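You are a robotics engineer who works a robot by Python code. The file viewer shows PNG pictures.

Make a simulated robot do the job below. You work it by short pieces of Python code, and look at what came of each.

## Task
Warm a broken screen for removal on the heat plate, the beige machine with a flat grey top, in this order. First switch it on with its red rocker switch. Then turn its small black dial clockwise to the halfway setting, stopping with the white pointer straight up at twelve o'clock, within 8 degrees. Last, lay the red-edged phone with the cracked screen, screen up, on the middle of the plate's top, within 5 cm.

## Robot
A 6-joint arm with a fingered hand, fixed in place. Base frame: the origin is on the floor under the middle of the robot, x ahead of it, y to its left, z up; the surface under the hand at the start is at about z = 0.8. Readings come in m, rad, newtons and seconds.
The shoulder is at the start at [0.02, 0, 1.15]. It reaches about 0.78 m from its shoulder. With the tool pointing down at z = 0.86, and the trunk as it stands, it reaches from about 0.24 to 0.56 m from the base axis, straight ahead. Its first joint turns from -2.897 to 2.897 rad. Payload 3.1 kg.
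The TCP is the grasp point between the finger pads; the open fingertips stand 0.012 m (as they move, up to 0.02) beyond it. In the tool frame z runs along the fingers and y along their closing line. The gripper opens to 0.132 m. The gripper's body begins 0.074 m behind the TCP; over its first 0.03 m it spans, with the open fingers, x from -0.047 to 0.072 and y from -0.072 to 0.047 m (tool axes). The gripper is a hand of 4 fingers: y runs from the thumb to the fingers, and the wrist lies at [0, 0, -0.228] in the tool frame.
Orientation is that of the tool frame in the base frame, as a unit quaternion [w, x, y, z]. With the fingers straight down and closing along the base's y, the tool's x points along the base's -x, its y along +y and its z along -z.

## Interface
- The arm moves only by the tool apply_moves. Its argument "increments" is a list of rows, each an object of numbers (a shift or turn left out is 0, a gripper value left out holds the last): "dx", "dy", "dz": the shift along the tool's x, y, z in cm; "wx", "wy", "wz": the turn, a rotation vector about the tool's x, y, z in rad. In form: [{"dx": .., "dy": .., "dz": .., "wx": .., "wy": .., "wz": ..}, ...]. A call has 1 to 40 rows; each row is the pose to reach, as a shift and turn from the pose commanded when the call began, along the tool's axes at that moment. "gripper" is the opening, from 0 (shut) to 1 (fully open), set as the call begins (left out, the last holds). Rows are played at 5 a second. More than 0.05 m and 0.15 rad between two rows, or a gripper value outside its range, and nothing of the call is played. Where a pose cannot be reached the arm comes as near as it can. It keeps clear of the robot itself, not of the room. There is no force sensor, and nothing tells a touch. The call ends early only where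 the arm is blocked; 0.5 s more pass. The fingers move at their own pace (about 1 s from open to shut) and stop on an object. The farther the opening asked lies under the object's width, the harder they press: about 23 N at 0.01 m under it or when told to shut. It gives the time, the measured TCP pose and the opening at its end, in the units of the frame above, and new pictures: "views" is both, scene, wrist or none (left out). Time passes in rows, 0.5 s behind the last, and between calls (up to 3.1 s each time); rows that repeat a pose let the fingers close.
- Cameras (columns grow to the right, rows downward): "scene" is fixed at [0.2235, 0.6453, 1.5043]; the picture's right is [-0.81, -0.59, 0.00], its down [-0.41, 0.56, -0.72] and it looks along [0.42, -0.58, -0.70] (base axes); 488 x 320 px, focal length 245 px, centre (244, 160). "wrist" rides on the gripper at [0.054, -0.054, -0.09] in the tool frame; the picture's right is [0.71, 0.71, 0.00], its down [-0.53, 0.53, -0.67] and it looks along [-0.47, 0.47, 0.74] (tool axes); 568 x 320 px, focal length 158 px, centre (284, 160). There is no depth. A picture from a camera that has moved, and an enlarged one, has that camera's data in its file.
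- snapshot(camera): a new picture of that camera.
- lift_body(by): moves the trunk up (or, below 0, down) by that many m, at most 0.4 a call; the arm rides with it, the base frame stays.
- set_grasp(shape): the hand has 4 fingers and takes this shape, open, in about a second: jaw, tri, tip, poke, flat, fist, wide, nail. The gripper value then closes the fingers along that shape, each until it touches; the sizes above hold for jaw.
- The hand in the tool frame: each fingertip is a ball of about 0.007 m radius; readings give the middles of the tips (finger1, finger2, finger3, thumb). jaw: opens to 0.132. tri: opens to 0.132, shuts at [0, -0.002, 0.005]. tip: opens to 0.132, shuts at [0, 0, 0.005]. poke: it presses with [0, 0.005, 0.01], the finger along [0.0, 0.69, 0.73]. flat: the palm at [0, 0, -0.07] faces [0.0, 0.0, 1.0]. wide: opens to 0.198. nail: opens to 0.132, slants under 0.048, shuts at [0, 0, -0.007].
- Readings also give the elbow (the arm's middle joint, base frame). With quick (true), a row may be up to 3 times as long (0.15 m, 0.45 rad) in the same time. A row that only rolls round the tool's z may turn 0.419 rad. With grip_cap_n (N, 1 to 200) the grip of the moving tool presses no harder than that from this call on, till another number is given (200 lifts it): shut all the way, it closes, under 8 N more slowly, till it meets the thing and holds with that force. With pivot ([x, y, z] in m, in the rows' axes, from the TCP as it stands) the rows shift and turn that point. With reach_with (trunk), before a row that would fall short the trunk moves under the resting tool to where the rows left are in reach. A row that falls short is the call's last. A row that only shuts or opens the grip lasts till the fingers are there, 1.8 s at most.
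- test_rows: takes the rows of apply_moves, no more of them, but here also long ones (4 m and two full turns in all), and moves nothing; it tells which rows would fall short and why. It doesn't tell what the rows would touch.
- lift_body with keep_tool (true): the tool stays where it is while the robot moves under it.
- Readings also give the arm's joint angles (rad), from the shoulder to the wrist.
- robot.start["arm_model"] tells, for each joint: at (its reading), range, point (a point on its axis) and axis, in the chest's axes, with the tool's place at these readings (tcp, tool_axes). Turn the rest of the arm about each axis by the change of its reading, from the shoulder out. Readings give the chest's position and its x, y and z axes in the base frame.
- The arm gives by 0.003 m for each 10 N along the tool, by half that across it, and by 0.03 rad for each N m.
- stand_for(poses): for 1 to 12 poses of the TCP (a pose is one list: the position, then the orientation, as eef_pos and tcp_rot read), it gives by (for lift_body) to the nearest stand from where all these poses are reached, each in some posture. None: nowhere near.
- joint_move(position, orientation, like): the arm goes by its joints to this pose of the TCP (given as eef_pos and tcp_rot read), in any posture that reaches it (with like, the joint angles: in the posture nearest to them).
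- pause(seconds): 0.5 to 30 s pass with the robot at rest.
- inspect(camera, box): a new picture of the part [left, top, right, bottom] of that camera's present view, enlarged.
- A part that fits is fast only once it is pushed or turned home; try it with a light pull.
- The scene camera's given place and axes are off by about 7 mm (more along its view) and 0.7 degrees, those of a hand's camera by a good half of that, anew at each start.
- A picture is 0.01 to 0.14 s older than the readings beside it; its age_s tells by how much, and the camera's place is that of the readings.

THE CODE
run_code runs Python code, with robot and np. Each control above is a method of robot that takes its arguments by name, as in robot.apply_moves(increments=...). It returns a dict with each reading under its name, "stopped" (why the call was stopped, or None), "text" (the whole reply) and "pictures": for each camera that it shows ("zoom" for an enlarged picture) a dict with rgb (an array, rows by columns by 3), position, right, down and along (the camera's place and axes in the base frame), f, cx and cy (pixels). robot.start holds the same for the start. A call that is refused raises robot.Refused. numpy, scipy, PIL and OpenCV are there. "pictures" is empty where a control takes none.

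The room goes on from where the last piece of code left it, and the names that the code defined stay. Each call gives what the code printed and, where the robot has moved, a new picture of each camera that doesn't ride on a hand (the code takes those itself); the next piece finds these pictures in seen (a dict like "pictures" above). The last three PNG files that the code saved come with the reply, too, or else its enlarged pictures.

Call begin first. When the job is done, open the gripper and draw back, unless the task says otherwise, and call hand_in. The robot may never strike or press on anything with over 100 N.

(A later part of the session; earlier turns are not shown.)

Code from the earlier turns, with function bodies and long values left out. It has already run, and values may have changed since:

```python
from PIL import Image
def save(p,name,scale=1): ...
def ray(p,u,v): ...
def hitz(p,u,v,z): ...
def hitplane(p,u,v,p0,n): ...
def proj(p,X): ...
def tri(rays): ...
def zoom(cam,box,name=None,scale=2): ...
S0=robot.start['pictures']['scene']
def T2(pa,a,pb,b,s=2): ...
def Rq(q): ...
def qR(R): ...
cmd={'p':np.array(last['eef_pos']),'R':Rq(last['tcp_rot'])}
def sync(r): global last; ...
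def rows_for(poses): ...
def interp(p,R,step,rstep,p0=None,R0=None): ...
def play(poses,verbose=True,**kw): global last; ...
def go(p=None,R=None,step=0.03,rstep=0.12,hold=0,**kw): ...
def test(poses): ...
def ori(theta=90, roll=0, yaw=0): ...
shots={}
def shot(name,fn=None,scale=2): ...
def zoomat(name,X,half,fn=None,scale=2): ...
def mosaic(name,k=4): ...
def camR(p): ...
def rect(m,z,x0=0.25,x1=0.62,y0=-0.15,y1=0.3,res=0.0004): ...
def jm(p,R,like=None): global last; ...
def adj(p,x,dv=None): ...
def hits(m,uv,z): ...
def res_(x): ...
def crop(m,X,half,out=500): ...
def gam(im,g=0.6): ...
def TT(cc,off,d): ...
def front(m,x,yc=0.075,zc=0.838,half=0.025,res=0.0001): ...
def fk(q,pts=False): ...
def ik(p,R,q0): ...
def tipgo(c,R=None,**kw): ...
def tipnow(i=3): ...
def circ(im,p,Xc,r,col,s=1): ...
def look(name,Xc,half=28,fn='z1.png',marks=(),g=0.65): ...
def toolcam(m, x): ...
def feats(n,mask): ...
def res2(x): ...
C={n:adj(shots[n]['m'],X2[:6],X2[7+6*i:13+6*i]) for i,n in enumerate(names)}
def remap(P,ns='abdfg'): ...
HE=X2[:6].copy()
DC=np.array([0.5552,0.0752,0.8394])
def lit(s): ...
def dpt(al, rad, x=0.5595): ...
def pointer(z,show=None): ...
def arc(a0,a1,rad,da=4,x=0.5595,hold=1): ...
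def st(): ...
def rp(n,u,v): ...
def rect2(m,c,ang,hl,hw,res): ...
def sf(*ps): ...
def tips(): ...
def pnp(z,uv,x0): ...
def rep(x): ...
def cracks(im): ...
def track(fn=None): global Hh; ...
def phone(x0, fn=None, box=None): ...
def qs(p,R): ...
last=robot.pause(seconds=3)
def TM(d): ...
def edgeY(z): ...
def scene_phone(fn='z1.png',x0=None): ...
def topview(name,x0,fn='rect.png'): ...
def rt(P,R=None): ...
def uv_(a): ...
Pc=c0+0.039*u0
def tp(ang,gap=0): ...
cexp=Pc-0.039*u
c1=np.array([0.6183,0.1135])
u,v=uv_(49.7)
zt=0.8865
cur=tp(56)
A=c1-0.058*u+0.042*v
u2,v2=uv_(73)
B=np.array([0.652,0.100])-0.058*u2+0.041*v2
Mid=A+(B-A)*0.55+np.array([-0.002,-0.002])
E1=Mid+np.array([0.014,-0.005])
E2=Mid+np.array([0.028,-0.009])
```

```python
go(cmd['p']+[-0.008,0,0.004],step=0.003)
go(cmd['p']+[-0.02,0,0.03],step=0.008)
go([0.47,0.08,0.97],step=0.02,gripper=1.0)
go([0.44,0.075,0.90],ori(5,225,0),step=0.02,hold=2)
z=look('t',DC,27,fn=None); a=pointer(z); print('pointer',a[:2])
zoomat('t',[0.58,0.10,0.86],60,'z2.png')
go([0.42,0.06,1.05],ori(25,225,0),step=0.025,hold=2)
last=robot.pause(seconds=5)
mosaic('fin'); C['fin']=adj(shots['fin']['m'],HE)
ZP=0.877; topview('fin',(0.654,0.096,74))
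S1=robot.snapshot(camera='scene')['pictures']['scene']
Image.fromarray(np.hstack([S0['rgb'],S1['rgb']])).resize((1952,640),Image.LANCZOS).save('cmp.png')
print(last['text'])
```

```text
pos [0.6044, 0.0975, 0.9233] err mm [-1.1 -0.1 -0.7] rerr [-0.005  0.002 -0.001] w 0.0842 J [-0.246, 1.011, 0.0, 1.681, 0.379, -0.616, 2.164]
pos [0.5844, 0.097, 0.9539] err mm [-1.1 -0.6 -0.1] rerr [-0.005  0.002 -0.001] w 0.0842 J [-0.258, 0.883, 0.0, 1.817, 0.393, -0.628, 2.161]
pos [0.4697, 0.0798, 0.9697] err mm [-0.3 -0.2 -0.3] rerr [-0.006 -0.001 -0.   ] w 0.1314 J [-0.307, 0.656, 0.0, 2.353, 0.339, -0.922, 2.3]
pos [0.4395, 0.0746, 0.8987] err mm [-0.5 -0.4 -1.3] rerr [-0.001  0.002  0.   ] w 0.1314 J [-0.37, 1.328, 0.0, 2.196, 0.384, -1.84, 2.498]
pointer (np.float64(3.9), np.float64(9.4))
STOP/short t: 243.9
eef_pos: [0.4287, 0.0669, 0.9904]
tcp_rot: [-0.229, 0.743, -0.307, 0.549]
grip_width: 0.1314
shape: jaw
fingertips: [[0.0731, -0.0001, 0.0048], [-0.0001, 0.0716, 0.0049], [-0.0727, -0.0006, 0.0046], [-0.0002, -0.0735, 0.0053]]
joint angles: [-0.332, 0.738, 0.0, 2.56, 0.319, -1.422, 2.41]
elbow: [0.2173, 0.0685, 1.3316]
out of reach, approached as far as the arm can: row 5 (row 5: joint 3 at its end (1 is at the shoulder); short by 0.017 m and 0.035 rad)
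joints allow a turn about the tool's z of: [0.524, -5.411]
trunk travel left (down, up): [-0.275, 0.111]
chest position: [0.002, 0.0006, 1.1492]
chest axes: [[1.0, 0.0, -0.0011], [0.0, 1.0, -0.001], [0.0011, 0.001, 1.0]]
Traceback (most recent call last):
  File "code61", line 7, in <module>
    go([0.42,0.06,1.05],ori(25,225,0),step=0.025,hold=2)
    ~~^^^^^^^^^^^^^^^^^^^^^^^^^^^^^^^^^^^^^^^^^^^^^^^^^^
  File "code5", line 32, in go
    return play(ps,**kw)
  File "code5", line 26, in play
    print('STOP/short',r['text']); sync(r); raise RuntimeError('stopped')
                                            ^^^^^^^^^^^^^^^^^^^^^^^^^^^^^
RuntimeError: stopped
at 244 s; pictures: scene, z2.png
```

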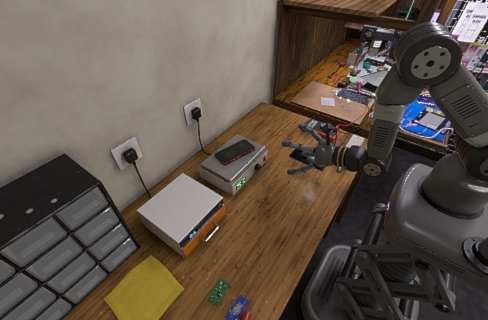

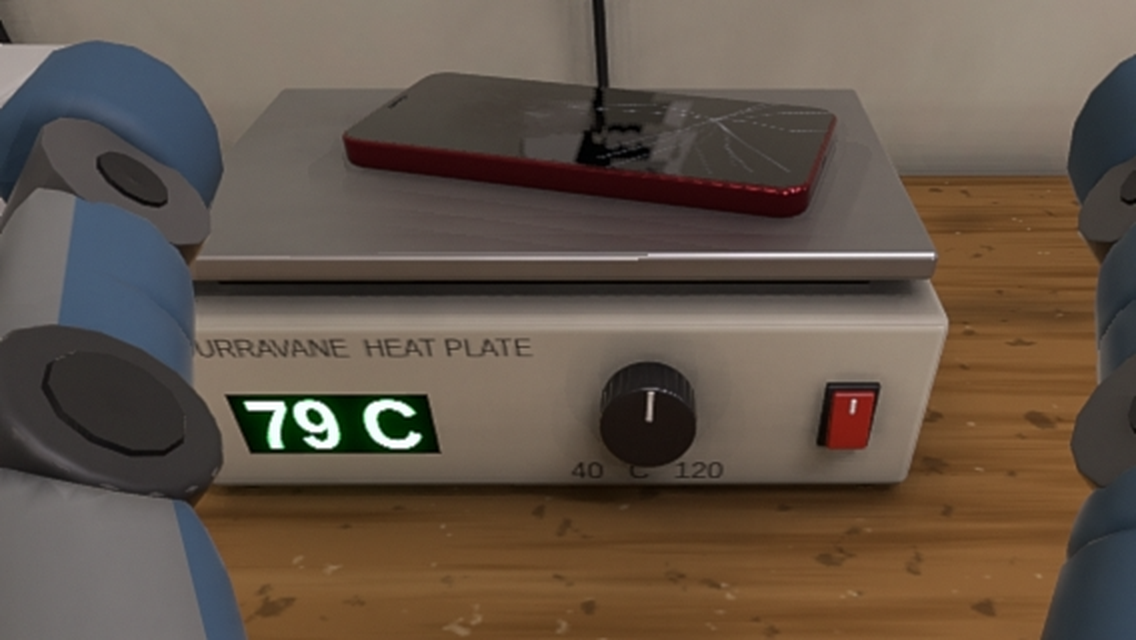

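```python
go([0.455,0.067,1.01],ori(25,225,0),step=0.015,hold=2)
last=robot.pause(seconds=5)
mosaic('fin'); C['fin']=adj(shots['fin']['m'],HE)
ZP=0.877; topview('fin',(0.654,0.096,74))
S1=robot.snapshot(camera='scene')['pictures']['scene']
Image.fromarray(np.hstack([S0['rgb'],S1['rgb']])).resize((1952,640),Image.LANCZOS).save('cmp.png')
zoom('scene',[195,130,295,200],'z1.png')
print(last['text'])
```

```text
pos [0.4537, 0.0664, 1.0102] err mm [-1.3 -0.6  0.2] rerr [-0.003  0.002  0.   ] w 0.1314 J [-0.281, 0.524, 0.0, 2.48, 0.305, -1.0, 2.307]
t: 250.0
eef_pos: [0.4537, 0.0665, 1.0101]
tcp_rot: [-0.204, 0.78, -0.322, 0.496]
grip_width: 0.1314
shape: jaw
fingertips: [[0.0731, -0.0001, 0.0048], [-0.0001, 0.0716, 0.0049], [-0.0727, -0.0006, 0.0046], [-0.0002, -0.0735, 0.0053]]
joint angles: [-0.281, 0.524, 0.0, 2.48, 0.305, -1.002, 2.307]
elbow: [0.1785, 0.0466, 1.37]
trunk travel left (down, up): [-0.275, 0.111]
chest position: [0.0018, 0.0005, 1.1492]
chest axes: [[1.0, 0.0, -0.001], [0.0, 1.0, -0.001], [0.001, 0.001, 1.0]]
at 250 s; pictures: scene, rect.png, cmp.png, z1.png
```

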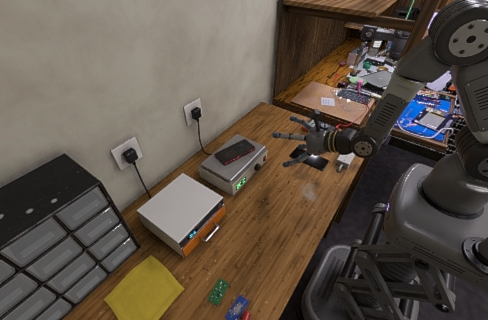

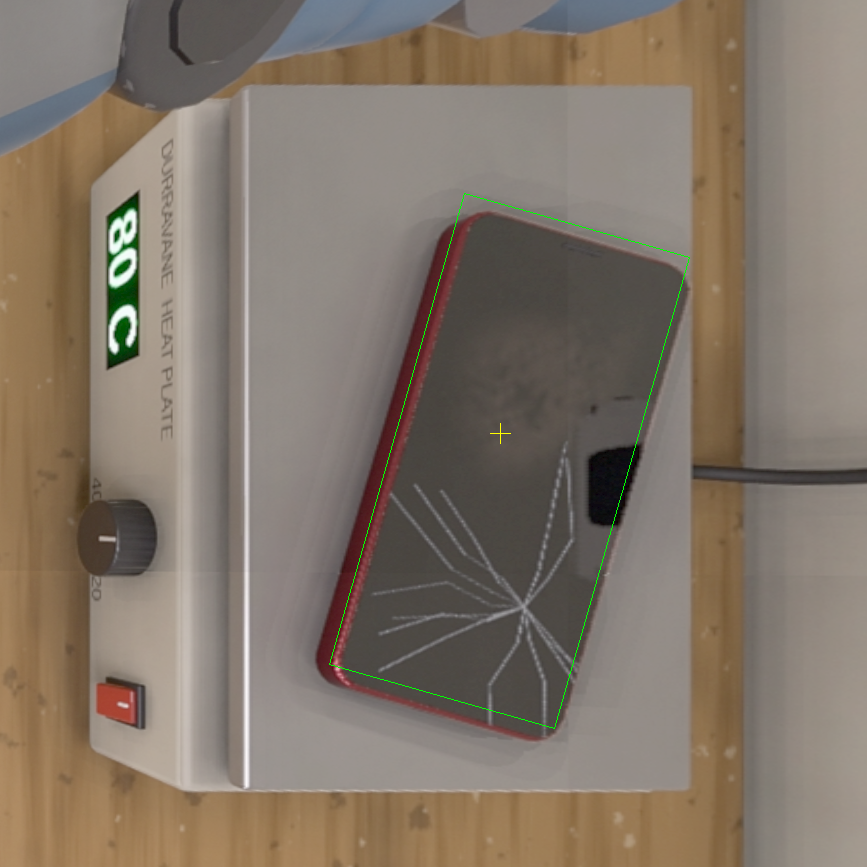

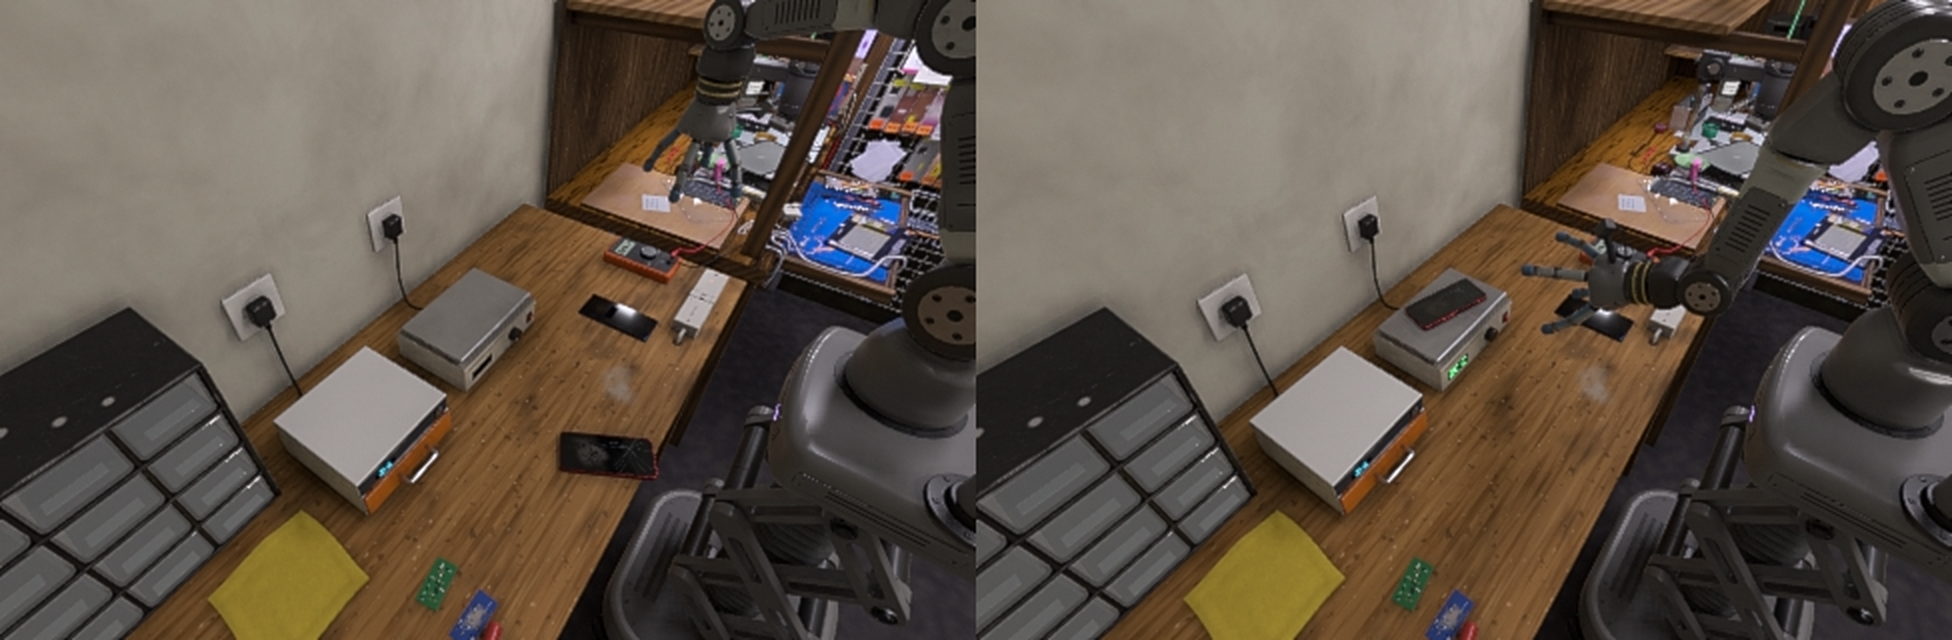

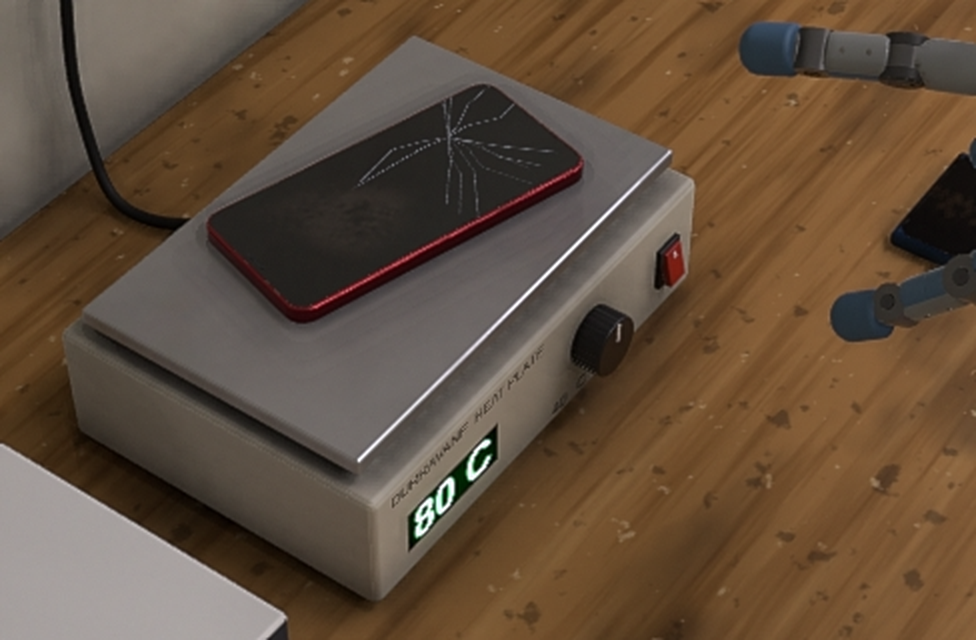

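Request:
hand_in()

```text
Handed in.
```

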